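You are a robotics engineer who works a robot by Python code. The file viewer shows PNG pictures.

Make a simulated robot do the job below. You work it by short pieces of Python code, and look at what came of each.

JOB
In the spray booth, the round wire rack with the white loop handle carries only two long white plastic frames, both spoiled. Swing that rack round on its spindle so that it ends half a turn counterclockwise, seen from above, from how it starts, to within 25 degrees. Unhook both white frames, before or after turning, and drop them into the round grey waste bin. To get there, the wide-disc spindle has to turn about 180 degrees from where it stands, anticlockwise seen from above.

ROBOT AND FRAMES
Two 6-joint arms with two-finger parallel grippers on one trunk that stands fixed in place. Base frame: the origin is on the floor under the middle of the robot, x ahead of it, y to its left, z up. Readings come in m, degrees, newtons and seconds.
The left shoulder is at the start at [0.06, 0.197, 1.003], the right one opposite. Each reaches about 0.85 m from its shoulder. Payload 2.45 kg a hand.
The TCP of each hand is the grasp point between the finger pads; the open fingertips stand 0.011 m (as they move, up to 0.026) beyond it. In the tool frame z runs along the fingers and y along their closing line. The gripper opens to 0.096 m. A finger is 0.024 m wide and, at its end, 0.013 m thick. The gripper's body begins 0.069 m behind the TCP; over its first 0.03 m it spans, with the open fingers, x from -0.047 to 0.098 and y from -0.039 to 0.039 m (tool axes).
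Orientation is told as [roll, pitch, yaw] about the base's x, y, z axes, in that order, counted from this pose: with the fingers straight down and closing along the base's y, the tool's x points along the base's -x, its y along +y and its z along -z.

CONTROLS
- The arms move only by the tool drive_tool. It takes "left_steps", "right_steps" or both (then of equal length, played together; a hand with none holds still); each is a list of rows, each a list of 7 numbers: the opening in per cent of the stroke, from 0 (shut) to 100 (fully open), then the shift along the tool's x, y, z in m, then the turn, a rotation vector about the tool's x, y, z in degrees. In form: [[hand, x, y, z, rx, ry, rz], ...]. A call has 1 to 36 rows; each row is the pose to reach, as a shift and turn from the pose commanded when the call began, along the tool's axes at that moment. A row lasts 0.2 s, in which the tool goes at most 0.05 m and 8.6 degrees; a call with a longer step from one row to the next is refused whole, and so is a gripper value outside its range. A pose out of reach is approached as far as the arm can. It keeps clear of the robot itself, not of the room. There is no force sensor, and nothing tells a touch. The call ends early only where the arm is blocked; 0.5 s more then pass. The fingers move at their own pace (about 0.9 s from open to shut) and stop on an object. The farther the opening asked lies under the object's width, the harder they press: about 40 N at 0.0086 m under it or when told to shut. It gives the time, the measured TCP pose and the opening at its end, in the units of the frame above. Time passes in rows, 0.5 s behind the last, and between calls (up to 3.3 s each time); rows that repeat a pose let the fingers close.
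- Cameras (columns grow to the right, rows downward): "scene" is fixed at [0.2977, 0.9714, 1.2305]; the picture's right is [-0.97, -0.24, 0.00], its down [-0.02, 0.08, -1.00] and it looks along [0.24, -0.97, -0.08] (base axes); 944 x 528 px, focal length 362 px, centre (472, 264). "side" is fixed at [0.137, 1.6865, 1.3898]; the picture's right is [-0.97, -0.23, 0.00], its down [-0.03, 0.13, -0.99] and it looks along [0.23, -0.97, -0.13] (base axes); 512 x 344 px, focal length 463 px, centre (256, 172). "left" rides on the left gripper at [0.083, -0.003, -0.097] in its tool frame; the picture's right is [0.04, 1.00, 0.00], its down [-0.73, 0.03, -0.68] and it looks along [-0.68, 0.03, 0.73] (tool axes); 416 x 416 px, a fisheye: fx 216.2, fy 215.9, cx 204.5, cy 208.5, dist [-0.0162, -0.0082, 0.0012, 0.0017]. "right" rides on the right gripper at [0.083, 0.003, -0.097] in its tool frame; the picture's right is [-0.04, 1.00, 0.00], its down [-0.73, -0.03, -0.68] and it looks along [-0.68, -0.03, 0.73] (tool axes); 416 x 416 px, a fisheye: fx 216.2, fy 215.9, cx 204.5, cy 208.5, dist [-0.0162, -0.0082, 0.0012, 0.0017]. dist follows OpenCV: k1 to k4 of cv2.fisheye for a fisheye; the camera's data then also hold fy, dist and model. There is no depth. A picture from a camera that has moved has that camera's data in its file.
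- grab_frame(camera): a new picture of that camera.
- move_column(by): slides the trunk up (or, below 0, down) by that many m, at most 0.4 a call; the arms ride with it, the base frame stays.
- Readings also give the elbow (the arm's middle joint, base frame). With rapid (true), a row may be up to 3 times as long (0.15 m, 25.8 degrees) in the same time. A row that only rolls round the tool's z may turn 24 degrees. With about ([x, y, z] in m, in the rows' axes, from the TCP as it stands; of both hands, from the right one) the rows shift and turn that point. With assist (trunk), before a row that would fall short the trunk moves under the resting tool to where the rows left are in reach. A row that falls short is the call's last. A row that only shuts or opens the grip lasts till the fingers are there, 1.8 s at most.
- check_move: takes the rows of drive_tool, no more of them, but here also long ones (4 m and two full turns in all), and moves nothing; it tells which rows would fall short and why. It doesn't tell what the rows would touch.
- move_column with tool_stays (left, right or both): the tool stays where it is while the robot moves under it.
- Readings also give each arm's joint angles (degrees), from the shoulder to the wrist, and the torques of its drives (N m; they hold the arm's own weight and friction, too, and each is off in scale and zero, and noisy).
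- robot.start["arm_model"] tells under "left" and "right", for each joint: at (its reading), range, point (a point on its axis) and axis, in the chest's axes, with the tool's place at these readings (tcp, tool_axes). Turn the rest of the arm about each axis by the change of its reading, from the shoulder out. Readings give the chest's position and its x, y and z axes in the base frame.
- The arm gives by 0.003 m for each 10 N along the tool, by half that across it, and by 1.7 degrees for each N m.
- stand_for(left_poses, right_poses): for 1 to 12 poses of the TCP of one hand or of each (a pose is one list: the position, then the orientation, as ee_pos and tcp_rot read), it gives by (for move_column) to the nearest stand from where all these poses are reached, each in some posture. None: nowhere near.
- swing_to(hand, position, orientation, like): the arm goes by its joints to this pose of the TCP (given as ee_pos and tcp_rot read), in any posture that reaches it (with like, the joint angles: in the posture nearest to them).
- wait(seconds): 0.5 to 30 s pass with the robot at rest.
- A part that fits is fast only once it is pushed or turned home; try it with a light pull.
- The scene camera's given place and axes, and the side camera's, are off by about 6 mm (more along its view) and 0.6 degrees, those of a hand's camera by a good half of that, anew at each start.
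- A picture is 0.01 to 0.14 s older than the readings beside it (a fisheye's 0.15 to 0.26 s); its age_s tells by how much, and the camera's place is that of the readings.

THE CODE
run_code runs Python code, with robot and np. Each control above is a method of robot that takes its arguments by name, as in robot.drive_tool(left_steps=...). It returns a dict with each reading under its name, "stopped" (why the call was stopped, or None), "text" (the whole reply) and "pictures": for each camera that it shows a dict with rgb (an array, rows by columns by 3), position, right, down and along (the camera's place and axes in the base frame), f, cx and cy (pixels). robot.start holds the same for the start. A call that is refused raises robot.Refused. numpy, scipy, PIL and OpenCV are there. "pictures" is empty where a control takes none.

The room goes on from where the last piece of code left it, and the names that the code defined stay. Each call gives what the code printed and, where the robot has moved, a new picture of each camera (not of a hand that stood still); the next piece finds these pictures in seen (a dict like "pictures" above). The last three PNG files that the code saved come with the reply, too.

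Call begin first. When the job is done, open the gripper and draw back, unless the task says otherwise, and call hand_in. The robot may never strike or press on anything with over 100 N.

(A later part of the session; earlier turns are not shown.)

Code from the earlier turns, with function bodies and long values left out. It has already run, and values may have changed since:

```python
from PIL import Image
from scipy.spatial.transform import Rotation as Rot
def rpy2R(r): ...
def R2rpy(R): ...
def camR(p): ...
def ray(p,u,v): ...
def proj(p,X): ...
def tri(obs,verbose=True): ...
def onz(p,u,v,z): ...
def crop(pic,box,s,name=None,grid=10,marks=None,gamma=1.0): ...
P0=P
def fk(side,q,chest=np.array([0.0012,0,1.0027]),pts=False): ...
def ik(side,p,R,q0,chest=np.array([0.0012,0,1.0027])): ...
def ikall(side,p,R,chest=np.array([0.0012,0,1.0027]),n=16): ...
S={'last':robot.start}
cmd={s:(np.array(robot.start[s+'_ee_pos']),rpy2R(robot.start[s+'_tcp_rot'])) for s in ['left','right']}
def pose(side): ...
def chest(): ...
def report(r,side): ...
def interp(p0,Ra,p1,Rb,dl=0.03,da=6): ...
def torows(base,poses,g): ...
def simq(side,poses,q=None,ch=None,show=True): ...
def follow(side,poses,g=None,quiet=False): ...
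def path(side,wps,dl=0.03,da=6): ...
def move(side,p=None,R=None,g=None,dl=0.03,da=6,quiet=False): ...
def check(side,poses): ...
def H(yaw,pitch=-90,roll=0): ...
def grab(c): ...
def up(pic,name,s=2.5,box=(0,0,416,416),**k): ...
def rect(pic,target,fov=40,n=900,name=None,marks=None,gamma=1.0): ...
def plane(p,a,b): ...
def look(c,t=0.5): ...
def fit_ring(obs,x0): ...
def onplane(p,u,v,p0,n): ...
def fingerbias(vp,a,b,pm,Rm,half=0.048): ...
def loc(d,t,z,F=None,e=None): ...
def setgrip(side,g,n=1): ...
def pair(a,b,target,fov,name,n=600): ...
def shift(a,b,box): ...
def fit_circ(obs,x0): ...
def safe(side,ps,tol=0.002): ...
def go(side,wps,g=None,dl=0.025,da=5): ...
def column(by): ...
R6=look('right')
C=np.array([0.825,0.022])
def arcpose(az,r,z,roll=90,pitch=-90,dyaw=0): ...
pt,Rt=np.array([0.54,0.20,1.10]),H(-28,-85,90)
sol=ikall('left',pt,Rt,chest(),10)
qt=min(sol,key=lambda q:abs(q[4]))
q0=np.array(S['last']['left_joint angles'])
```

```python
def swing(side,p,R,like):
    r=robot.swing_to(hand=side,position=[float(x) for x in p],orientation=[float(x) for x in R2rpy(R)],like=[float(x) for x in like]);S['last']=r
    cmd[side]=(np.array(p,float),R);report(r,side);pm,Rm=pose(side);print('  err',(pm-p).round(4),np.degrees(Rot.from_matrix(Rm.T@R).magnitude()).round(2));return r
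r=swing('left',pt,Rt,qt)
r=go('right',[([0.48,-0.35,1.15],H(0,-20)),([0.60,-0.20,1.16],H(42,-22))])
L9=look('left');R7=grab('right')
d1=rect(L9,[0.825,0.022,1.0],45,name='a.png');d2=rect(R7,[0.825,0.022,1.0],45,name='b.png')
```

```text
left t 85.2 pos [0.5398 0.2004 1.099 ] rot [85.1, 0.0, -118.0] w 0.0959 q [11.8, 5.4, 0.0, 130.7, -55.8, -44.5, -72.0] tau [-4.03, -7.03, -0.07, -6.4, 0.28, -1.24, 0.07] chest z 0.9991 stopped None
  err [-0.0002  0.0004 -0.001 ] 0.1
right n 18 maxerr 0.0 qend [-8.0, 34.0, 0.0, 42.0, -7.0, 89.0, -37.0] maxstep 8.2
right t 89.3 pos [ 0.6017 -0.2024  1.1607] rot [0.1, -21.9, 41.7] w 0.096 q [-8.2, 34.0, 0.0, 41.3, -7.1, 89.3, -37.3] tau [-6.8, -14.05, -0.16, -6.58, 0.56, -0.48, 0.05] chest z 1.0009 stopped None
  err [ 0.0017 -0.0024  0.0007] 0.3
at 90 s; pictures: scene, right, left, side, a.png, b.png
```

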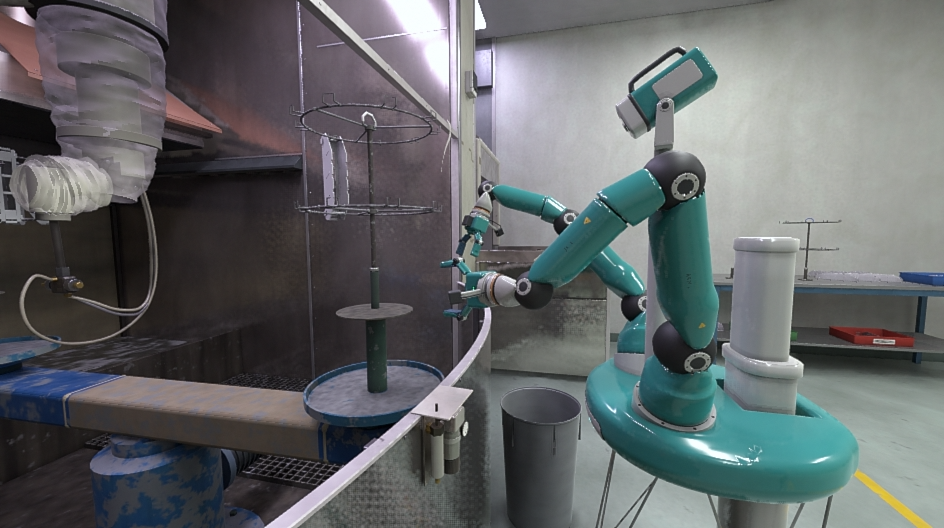

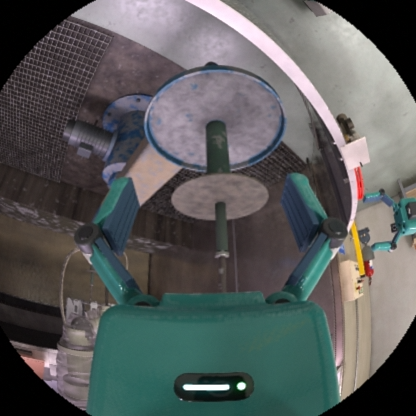

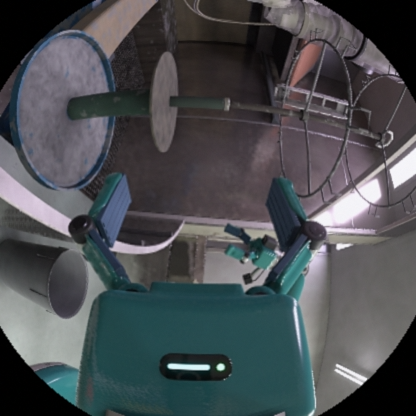

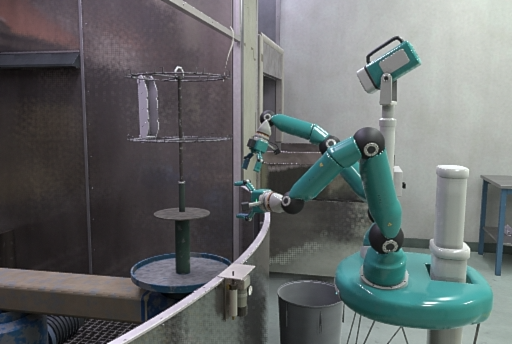

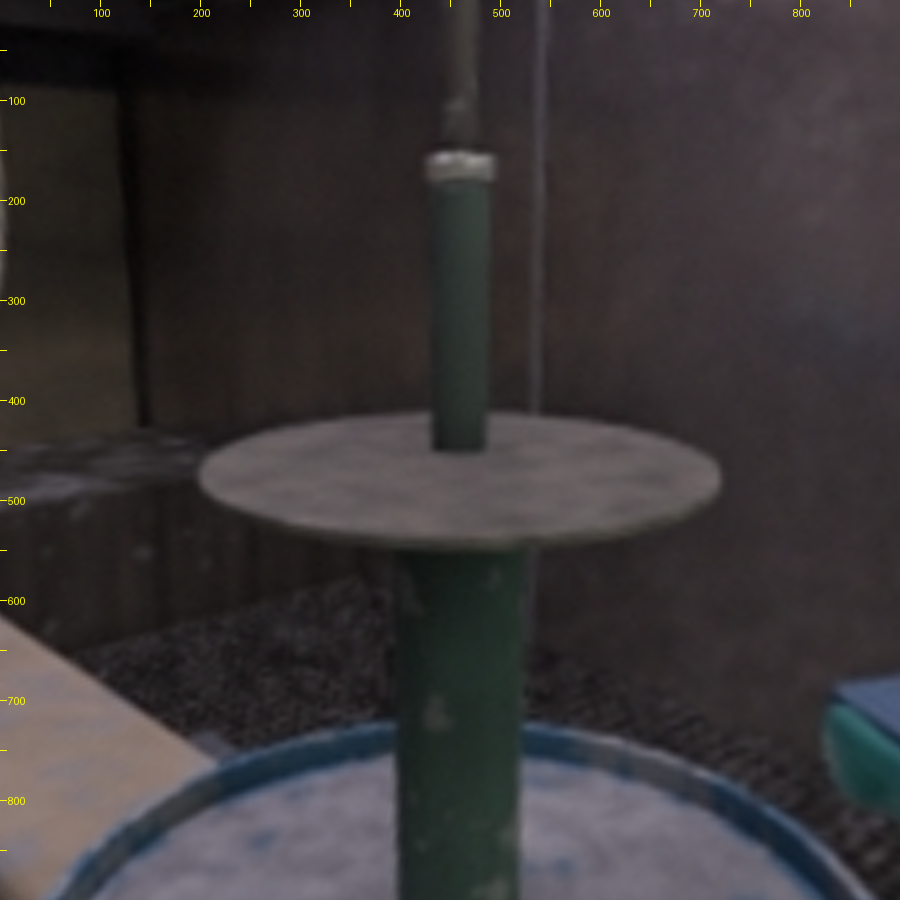

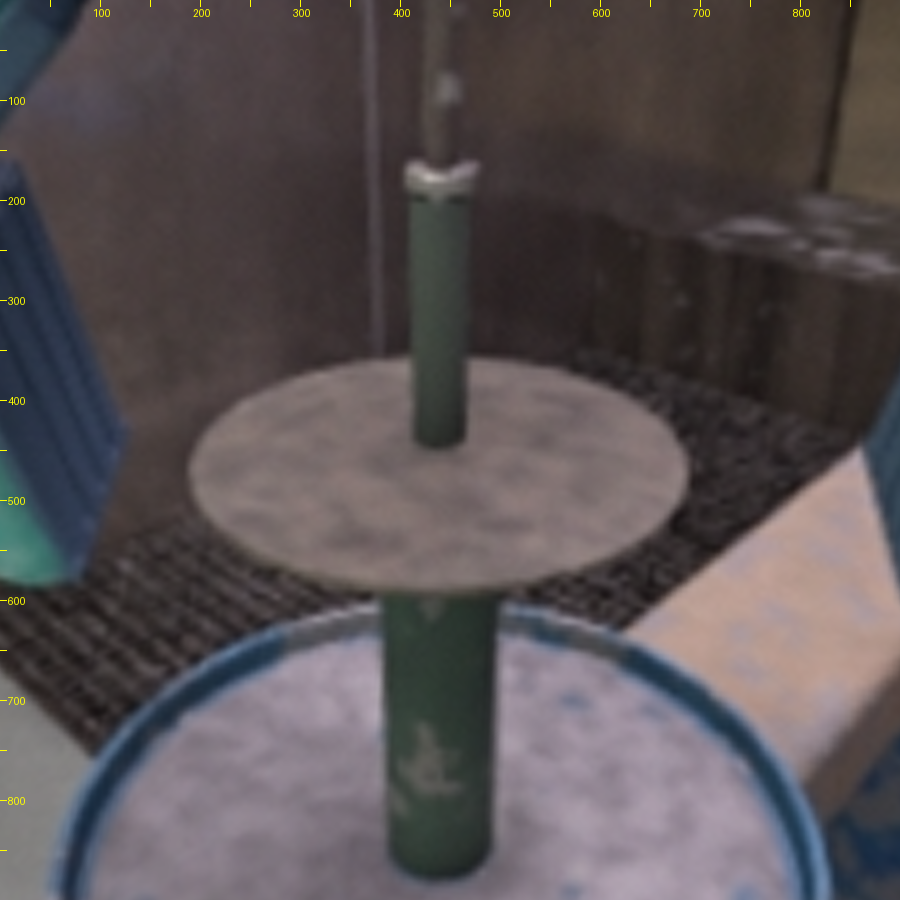

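```python
obs=[(d1,*a) for a in [(199,476),(721,479),(330,420),(590,419),(300,527),(460,540),(620,527),(240,442),(680,444)]]
obs+=[(d2,*a) for a in [(189,470),(690,467),(350,364),(530,363),(440,587),(300,566),(580,566),(240,402),(640,401)]]
dx=fit_circ(obs,[0.825,0.022,0.1,0.995])
fit_circ(obs[:9]+[(P0['scene'],280+a/3-.5,240+b/3-.5) for a,b in [(168,218),(399,207)]],[0.825,0.022,0.1,0.995])
print('sleeve base');tri([(d1,459,445),(d2,440,437)])
print('sleeve top');tri([(d1,461,157),(d2,442,170)])
print('col base');tri([(d2,440,848),(L9,75,108.5)])
# left finger bias
pm,Rm=pose('left')
up(L9,'a.png',5,(60,150,340,300));
```

```text
[0.8205 0.0251 0.1077 0.9987] [-10.7   4.9  -5.9  -2.6   3.8   5.4   6.6  -9.3  -5.4   1.7   5.8   4.9
   5.9  -5.5  -7.3  -4.5   5.1   7.1]
[ 0.8532 -0.0092  0.1174  0.9847] [-0.2 -0.1  0.4  2.   0.7 -0.1 -0.  -0.7 -1.7  2.7  3.4]
sleeve base
[0.8194 0.0233 1.0053] res [-2.3 -4.7 -0.9  5.5]
sleeve top
[0.8201 0.0215 1.1217] res [-1.7 -6.9  0.4  7.1]
col base
[0.8162 0.0209 0.7632] res [ 0.1 -0.3 -1.   1. ]
at 90 s; pictures: a.png
```

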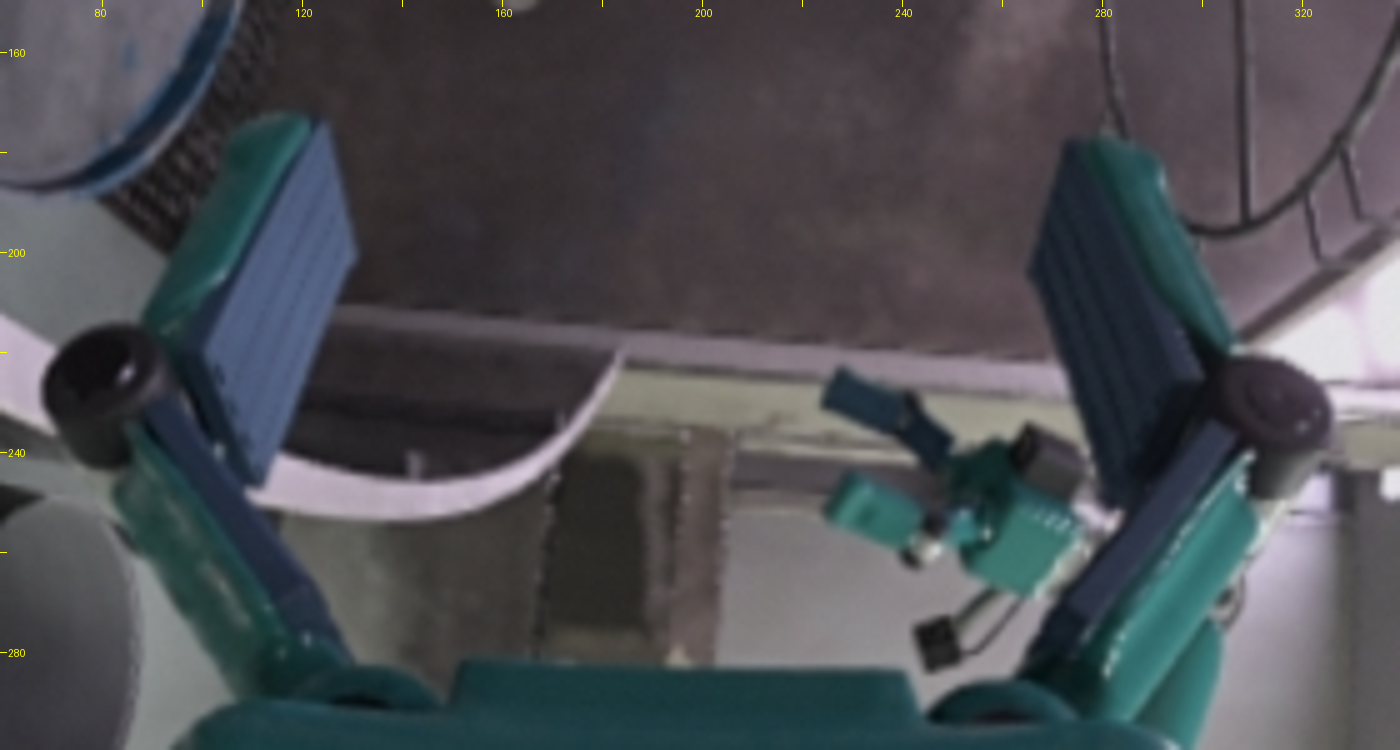

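```python
fingerbias(L9,(130.5,200.5),(265,204),pm,Rm)
fingerbias(L9,(124.5,173),(272.5,177.5),pm,Rm)
fingerbias(L9,(111.5,246),(280.5,251),pm,Rm)
C=np.array([0.821,0.022])
r=go('left',[arcpose(140,0.22,1.03),arcpose(138,0.155,0.998)],dl=0.02)
L10=look('left');R8=grab('right')
d3=rect(L10,[0.76,0.06,1.0],70,name='a.png');d4=rect(R8,[0.78,0.06,1.0],45,name='b.png')
```

```text
[ 0.1877  0.048  -0.216 ] [ 0.1761 -0.048  -0.2032]
[-517545.0528  592796.9369   -4492.7946] [ 67.3   1.7 -67.2  -1.8]
[ 0.1629  0.048  -0.2162] [ 0.1543 -0.048  -0.2031]
[-311255.2965  462283.1318   -3379.0366] [ 74.    2.3 -74.   -2.3]
[ 0.1837  0.048  -0.1697] [ 0.1734 -0.048  -0.1622]
[-1697759.8538  1260438.5638   -16599.6677] [ 84.5   2.5 -84.5  -2.5]
left n 11 maxerr 0.0 qend [9.0, 46.0, 0.0, 91.0, -67.0, -53.0, -65.0] maxstep 4.7
left t 92.4 pos [0.7059 0.1263 0.9968] rot [90.0, -0.1, -131.9] w 0.0959 q [8.6, 45.8, 0.0, 91.4, -66.6, -52.8, -65.3] tau [-7.25, -11.97, -0.18, -5.6, 0.66, -1.21, -0.07] chest z 1.0009 stopped None
  err [ 0.0001  0.0006 -0.0012] 0.14
at 93 s; pictures: scene, left, side, a.png, b.png
```

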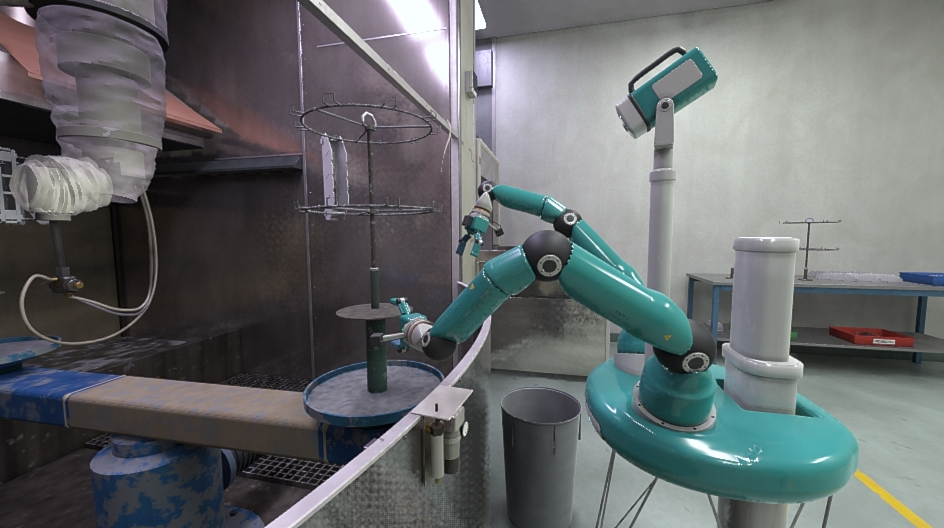

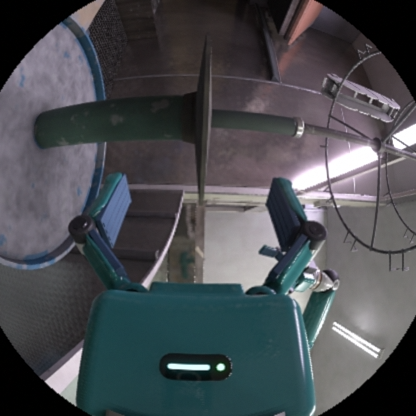

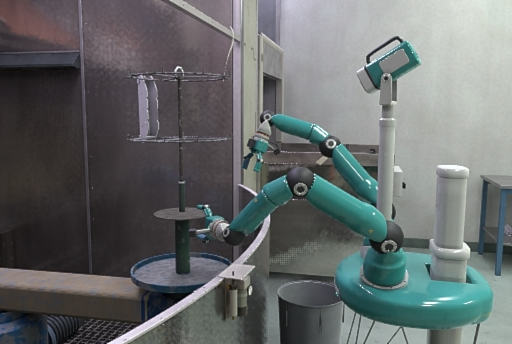

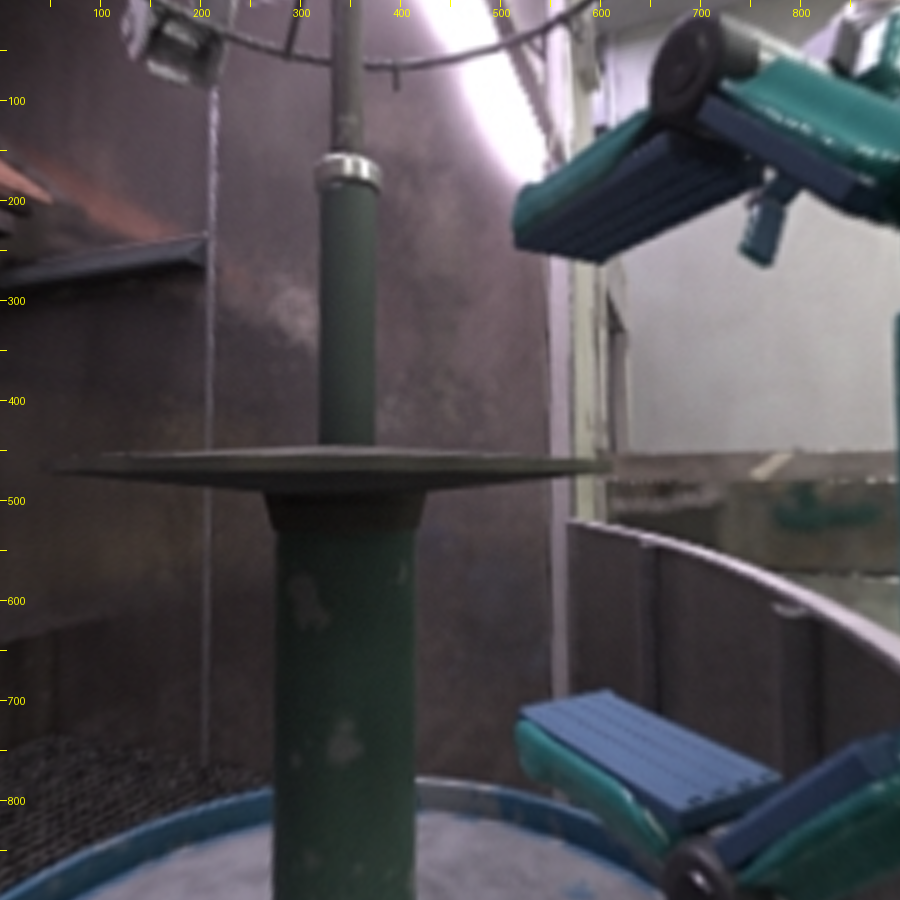

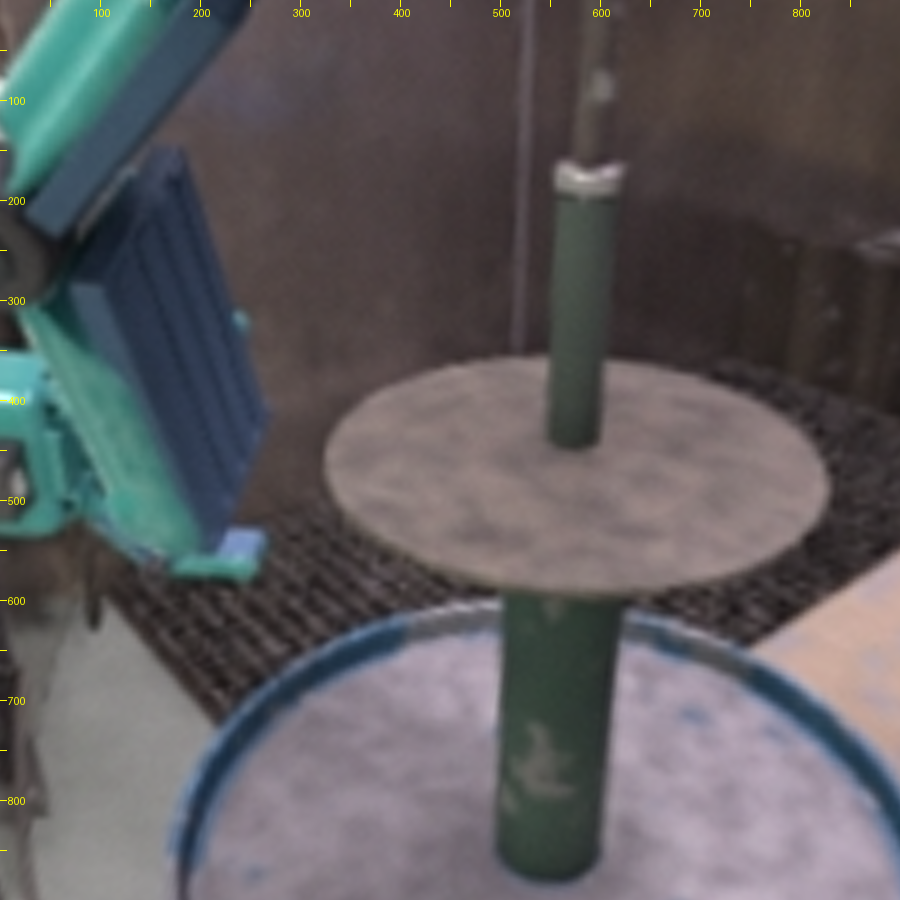

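```python
T0={c:grab(c) for c in ['right','scene','side']}
ZD=0.9995;RG=0.101
r=go('left',[arcpose(138,RG,ZD)],g=45,dl=0.012)
r=setgrip('left',16,2)
L11=look('left')
r=setgrip('left',2,3)
L12=look('left')
pair(L11,L12,[0.75,0.085,1.0],70,'a.png')
```

```text
left n 5 maxerr 0.0 qend [4.0, 52.0, 0.0, 80.0, -67.0, -48.0, -61.0] maxstep 2.6
left t 94.4 pos [0.7459 0.0908 0.9975] rot [89.9, -0.2, -132.1] w 0.0429 q [4.3, 52.4, 0.0, 79.3, -67.1, -47.8, -60.0] tau [-7.71, -13.16, -0.07, -6.13, 0.76, -1.31, -0.09] chest z 1.0009 stopped None
  err [-0.      0.0012 -0.002 ] 0.25
left t 95.3 pos [0.7457 0.0904 0.9977] rot [90.0, 0.0, -132.1] w 0.0147 q [4.3, 52.4, 0.0, 79.4, -66.9, -48.0, -60.4] tau [-7.69, -13.21, -0.16, -6.38, 0.61, -1.25, -0.04] chest z 1.0009 stopped None
left t 97.0 pos [0.7479 0.0891 0.9992] rot [90.0, 0.0, -132.1] w 0.01 q [4.3, 52.5, 0.0, 79.1, -67.1, -47.9, -60.2] tau [-6.38, -12.63, -0.05, -6.15, 0.64, -1.07, 0.07] chest z 1.0009 stopped None
at 98 s; pictures: scene, left, side, a.png
```

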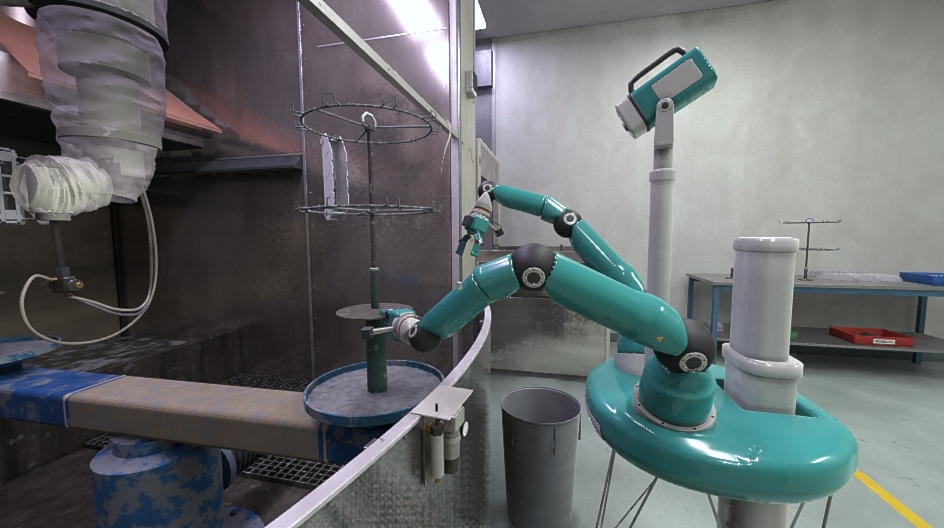

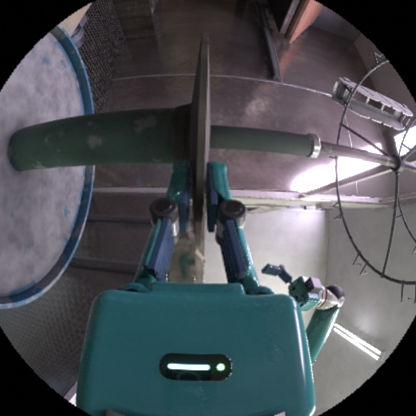

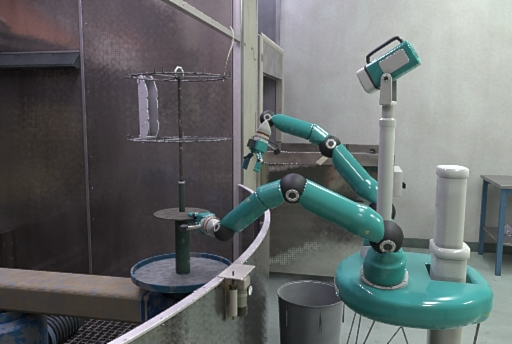

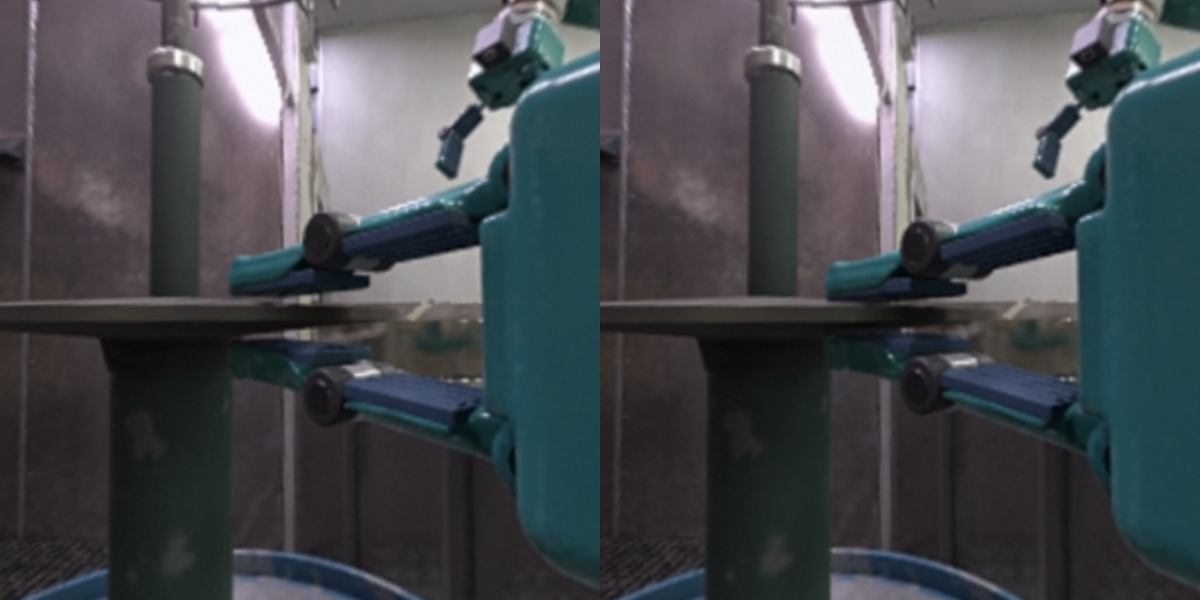

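```python
def arc(a0,a1,step=2.5,r=None,z=None):
    n=int(np.ceil(abs(a1-a0)/step));return [arcpose(a,RG if r is None else r,ZD if z is None else z) for a in np.linspace(a0,a1,n+1)[1:]]
ps=arc(138,150,1.5)
assert safe('left',ps)
r=follow('left',ps)
T1={c:look(c) for c in ['right','scene']}
pair(T0['right'],T1['right'],[0.82,0.022,0.93],50,'a.png')
pair(T0['scene'],T1['scene'],[0.82,0.022,1.42],28,'b.png')
```

```text
left n 8 maxerr 0.0 qend [-1.0, 49.0, 0.0, 93.0, -38.0, -47.0, -85.0] maxstep 4.0
left t 99.5 pos [0.7354 0.0734 0.999 ] rot [90.2, 0.2, -119.9] w 0.01 q [-1.5, 48.9, 0.0, 92.1, -37.6, -47.0, -84.8] tau [-8.02, -11.51, -0.14, -5.42, -0.6, -1.32, 0.06] chest z 1.0009 stopped None
  err [ 0.0019  0.0009 -0.0005] 0.3
at 100 s; pictures: scene, left, side, a.png, b.png
```

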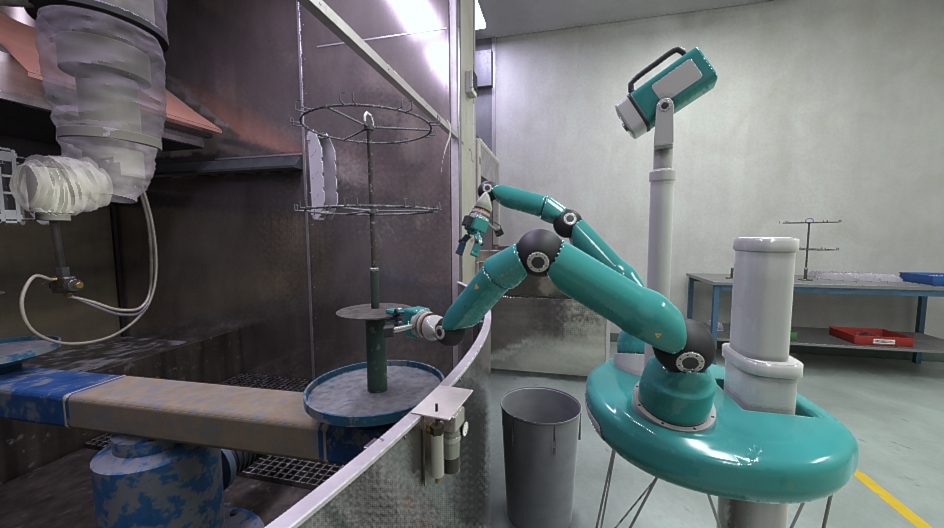

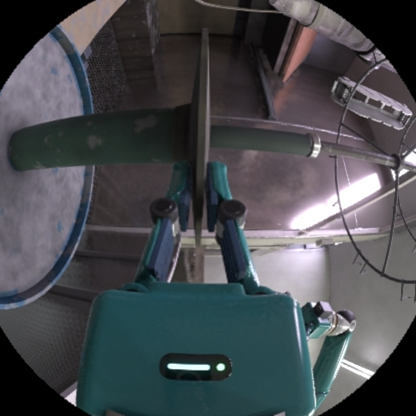

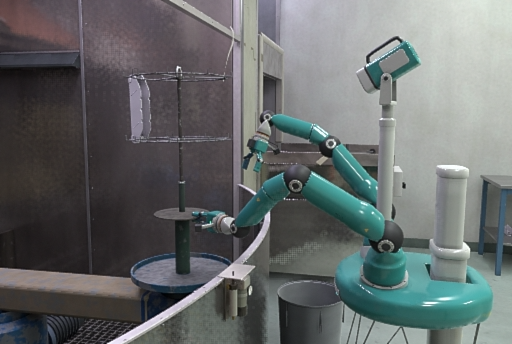

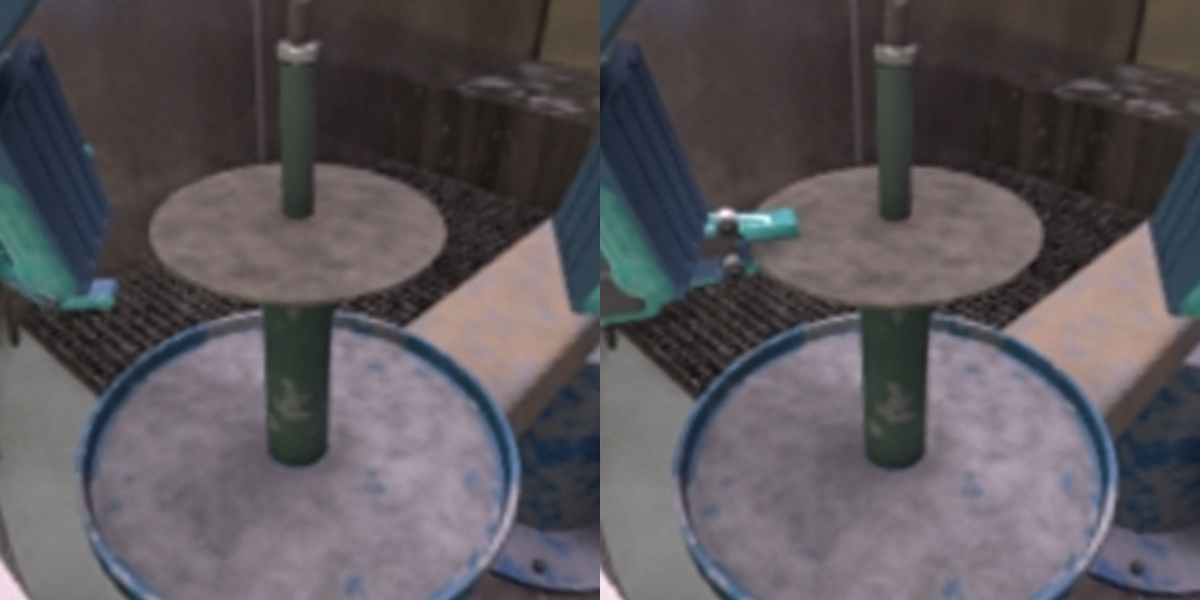

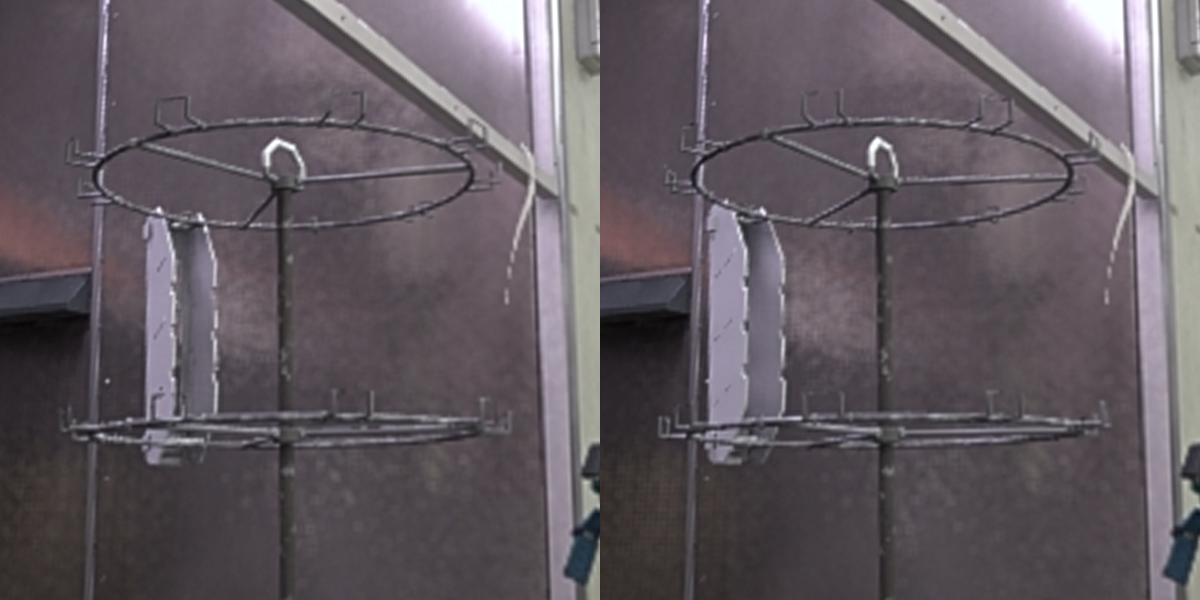

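```python
ps=arc(150,200,2.0)
assert safe('left',ps)
r=follow('left',ps)
L13=look('left')
r=setgrip('left',35,2)
T2={c:look(c) for c in ['right','scene']}
pair(T0['right'],T2['right'],[0.82,0.022,0.93],50,'a.png')
pair(T0['scene'],T2['scene'],[0.82,0.022,1.42],32,'b.png')
Image.fromarray(np.hstack([L12['rgb'],L13['rgb']])).save('c.png')
```

```text
left n 25 maxerr 0.0 qend [-30.0, 67.0, 0.0, 74.0, 52.0, -71.0, -139.0] maxstep 4.7
left t 105.8 pos [ 0.7281 -0.0099  0.9998] rot [89.9, 0.2, -69.7] w 0.01 q [-30.1, 66.9, 0.0, 73.5, 52.7, -71.2, -139.9] tau [-9.79, -12.1, -0.19, -5.54, -1.42, -0.35, -0.06] chest z 1.0009 stopped None
  err [0.002  0.0026 0.0003] 0.37
left t 107.4 pos [ 0.7266 -0.013   0.9992] rot [89.9, 0.1, -69.7] w 0.0335 q [-30.3, 66.9, 0.0, 73.5, 52.8, -71.2, -139.9] tau [-6.9, -13.82, -0.22, -6.47, -1.5, -1.03, 0.04] chest z 1.0009 stopped None
at 108 s; pictures: scene, left, side, a.png, b.png, c.png
```

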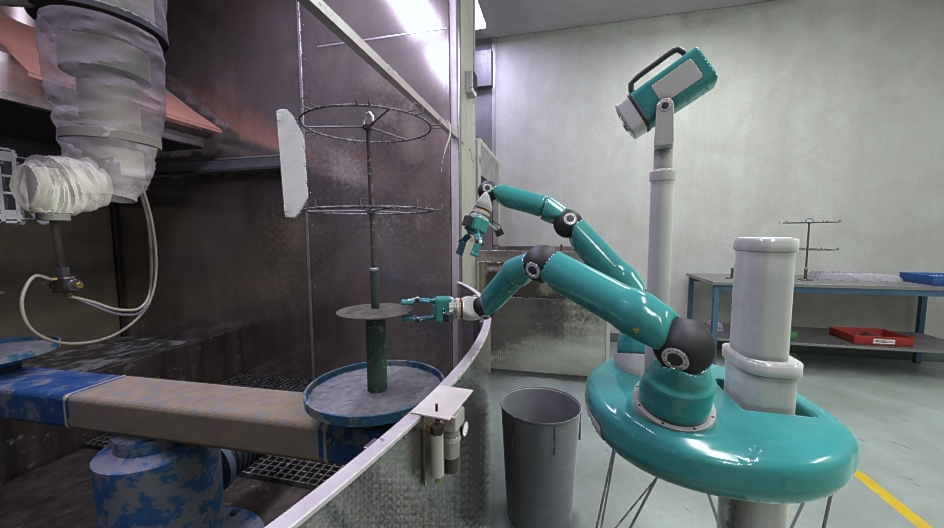

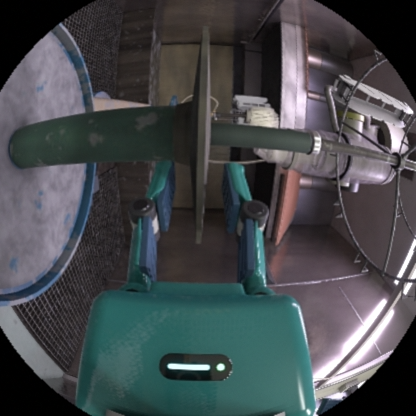

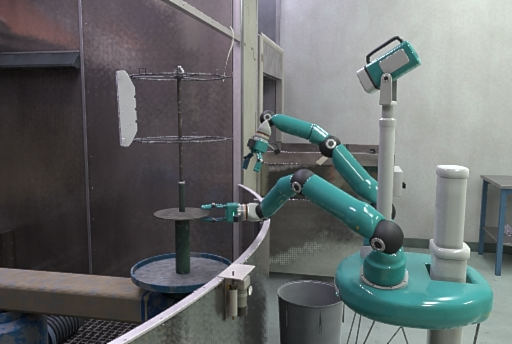

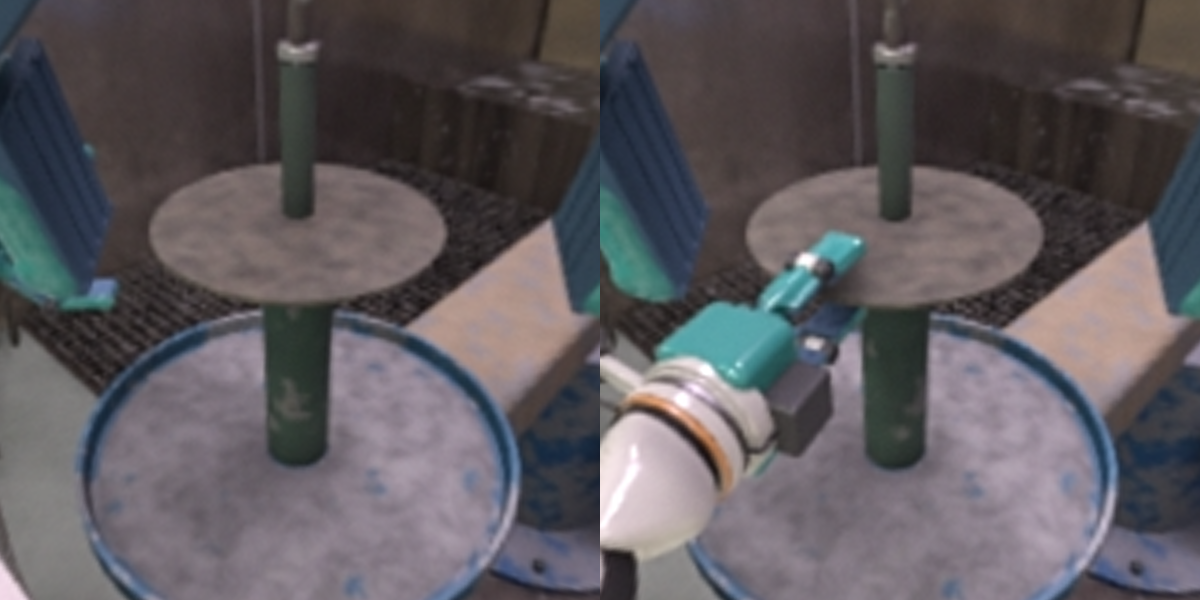

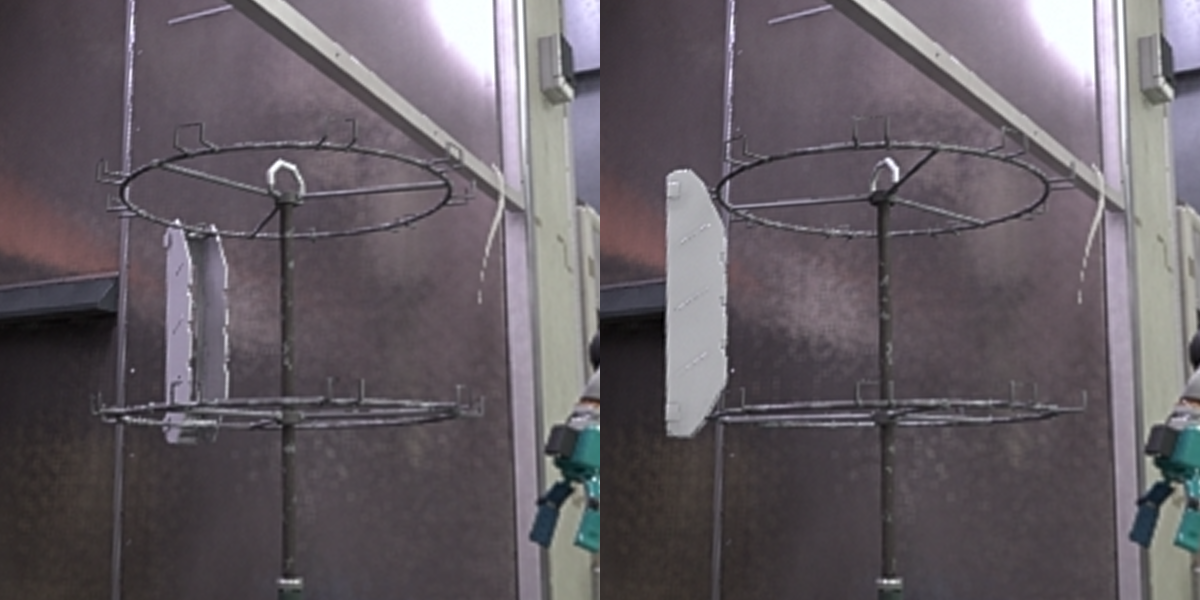

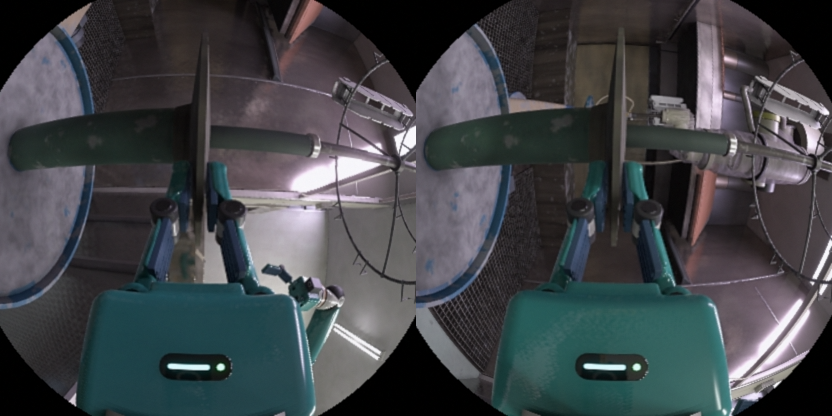

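```python
C=np.array([0.8215,0.024])
def stroke(a_from,a0,a1):
    ps=[arcpose(a_from,0.112,ZD)]+arc(a_from,a0,4,r=0.112)+[arcpose(a0,RG,ZD)]*2
    assert safe('left',ps)
    follow('left',ps,g=40)
    setgrip('left',16,1);setgrip('left',3,3)
    La=look('left')
    ps=arc(a0,a1,2.0);assert safe('left',ps)
    follow('left',ps)
    Lb=look('left')
    setgrip('left',40,2)
    Image.fromarray(np.hstack([La['rgb'],Lb['rgb']])).save('c.png')
stroke(200,138,200)
T3={c:look(c) for c in ['right','scene']}
pair(T2['scene'],T3['scene'],[0.82,0.022,1.42],32,'b.png')
```

```text
left n 19 maxerr 0.0 qend [5.0, 52.0, 0.0, 80.0, -67.0, -48.0, -60.0] maxstep 9.4
left t 112.4 pos [0.7475 0.0917 0.9993] rot [90.1, -0.2, -131.7] w 0.0386 q [4.5, 52.4, 0.0, 79.5, -66.7, -48.1, -60.5] tau [-8.07, -12.91, -0.14, -6.22, 0.75, -1.19, -0.08] chest z 1.0009 stopped None
  err [ 0.0011  0.0001 -0.0002] 0.37
left t 113.2 pos [0.7473 0.0912 0.9992] rot [90.0, -0.2, -131.7] w 0.0159 q [4.4, 52.3, 0.0, 79.6, -66.6, -48.0, -60.5] tau [-7.59, -13.05, -0.17, -6.36, 0.65, -1.27, -0.02] chest z 1.0009 stopped None
left t 114.7 pos [0.7462 0.0916 0.9988] rot [90.0, -0.2, -131.7] w 0.0093 q [4.4, 52.2, 0.0, 79.7, -66.5, -47.9, -60.5] tau [-8.06, -12.63, -0.05, -5.7, 0.4, -1.19, -0.02] chest z 1.0009 stopped None
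left n 31 maxerr 0.0 qend [-30.0, 67.0, 0.0, 74.0, 52.0, -71.0, -139.0] maxstep 4.9
left t 122.0 pos [ 0.7265 -0.012   0.9994] rot [89.8, 0.2, -69.9] w 0.0093 q [-30.2, 66.8, 0.0, 73.8, 52.7, -71.3, -139.6] tau [-7.02, -13.11, -0.04, -7.05, -1.52, -0.72, -0.12] chest z 1.0014 stopped None
  err [-0.0001 -0.0015 -0.0001] 0.3
left t 123.6 pos [ 0.7278 -0.0107  0.999 ] rot [89.7, 0.2, -70.0] w 0.0386 q [-30.1, 66.8, 0.0, 73.7, 52.5, -71.1, -139.6] tau [-7.37, -13.92, -0.09, -6.31, -1.38, -0.99, 0.02] chest z 1.0002 stopped None
at 125 s; pictures: scene, left, side, c.png, b.png
```

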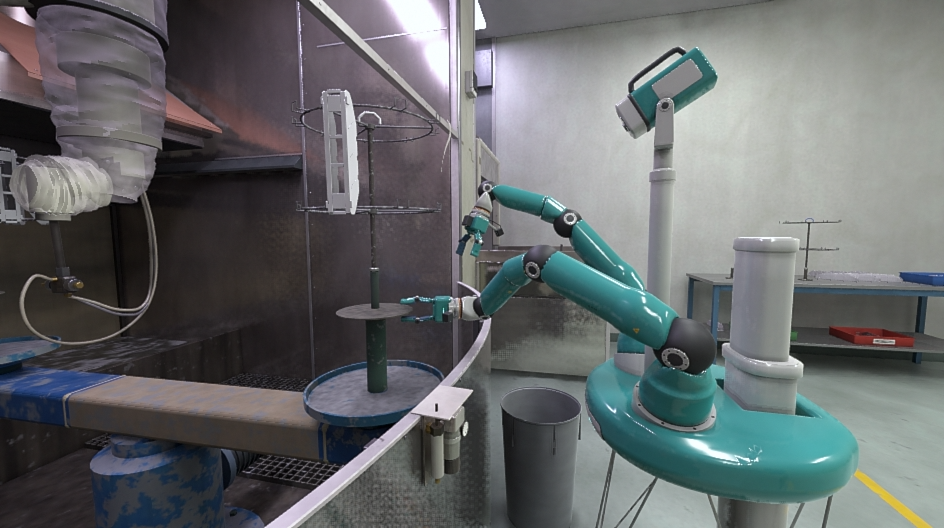

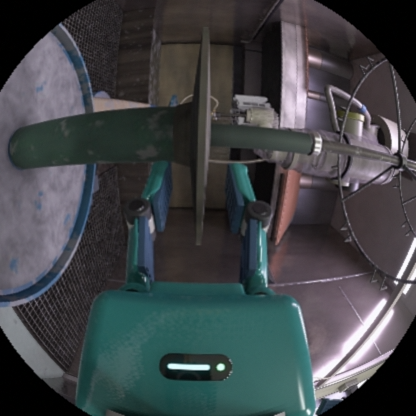

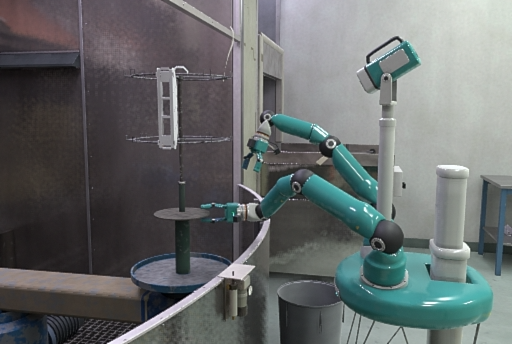

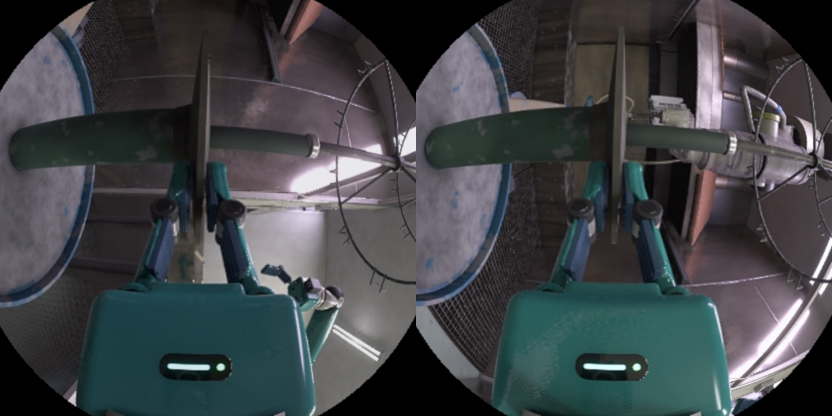

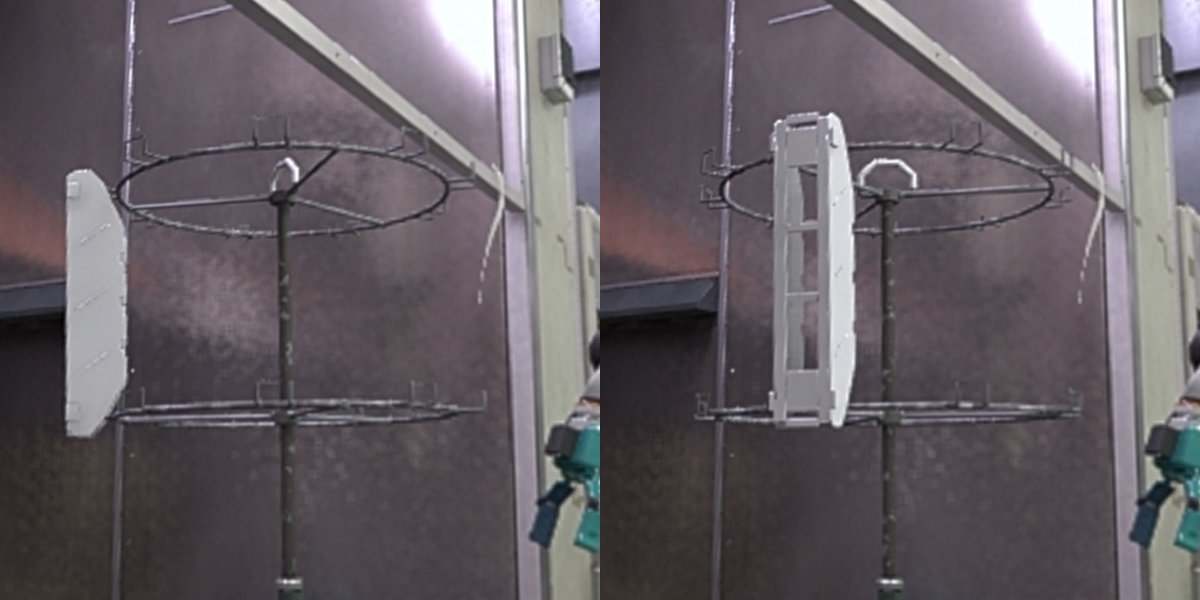

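```python
stroke(200,139,199)
T4={c:look(c) for c in ['right','scene','side']}
pair(P0['scene'],T4['scene'],[0.82,0.022,1.42],32,'b.png')
```

```text
left n 19 maxerr 0.0 qend [4.0, 52.0, 0.0, 81.0, -65.0, -48.0, -62.0] maxstep 9.3
left t 128.9 pos [0.7448 0.0907 0.9991] rot [90.0, 0.0, -131.0] w 0.0386 q [4.1, 51.8, 0.0, 81.0, -64.8, -47.8, -62.4] tau [-7.91, -13.26, -0.2, -6.2, 0.7, -1.26, -0.1] chest z 1.0002 stopped None
  err [-0.0005  0.0004 -0.0004] 0.0
left t 129.6 pos [0.7446 0.0904 0.9991] rot [90.0, -0.1, -131.0] w 0.0151 q [4.0, 51.7, 0.0, 81.1, -64.7, -47.7, -62.4] tau [-7.51, -12.84, -0.13, -6.46, 0.6, -1.29, -0.02] chest z 1.0002 stopped None
left t 130.8 pos [0.7454 0.0897 0.9996] rot [89.9, -0.1, -131.0] w 0.0097 q [4.0, 51.8, 0.0, 80.8, -64.9, -47.6, -62.1] tau [-6.44, -12.91, -0.16, -6.17, 0.49, -1.04, 0.05] chest z 1.0002 stopped None
left n 30 maxerr 0.0 qend [-30.0, 66.0, 0.0, 76.0, 51.0, -71.0, -138.0] maxstep 5.1
left t 137.9 pos [ 0.725  -0.0098  0.9994] rot [89.9, 0.0, -70.7] w 0.0097 q [-29.9, 65.8, 0.0, 75.5, 51.6, -70.9, -138.4] tau [-7.68, -13.0, -0.2, -6.23, -1.51, -0.82, -0.05] chest z 1.0002 stopped None
  err [-0.001  -0.0009 -0.0001] 0.32
left t 139.3 pos [ 0.7247 -0.0099  0.9994] rot [89.7, -0.2, -71.1] w 0.0385 q [-29.8, 65.6, 0.0, 76.0, 51.2, -70.6, -138.1] tau [-7.21, -13.59, -0.12, -6.64, -1.37, -0.98, 0.0] chest z 1.0002 stopped None
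at 141 s; pictures: scene, side, c.png, b.png
```

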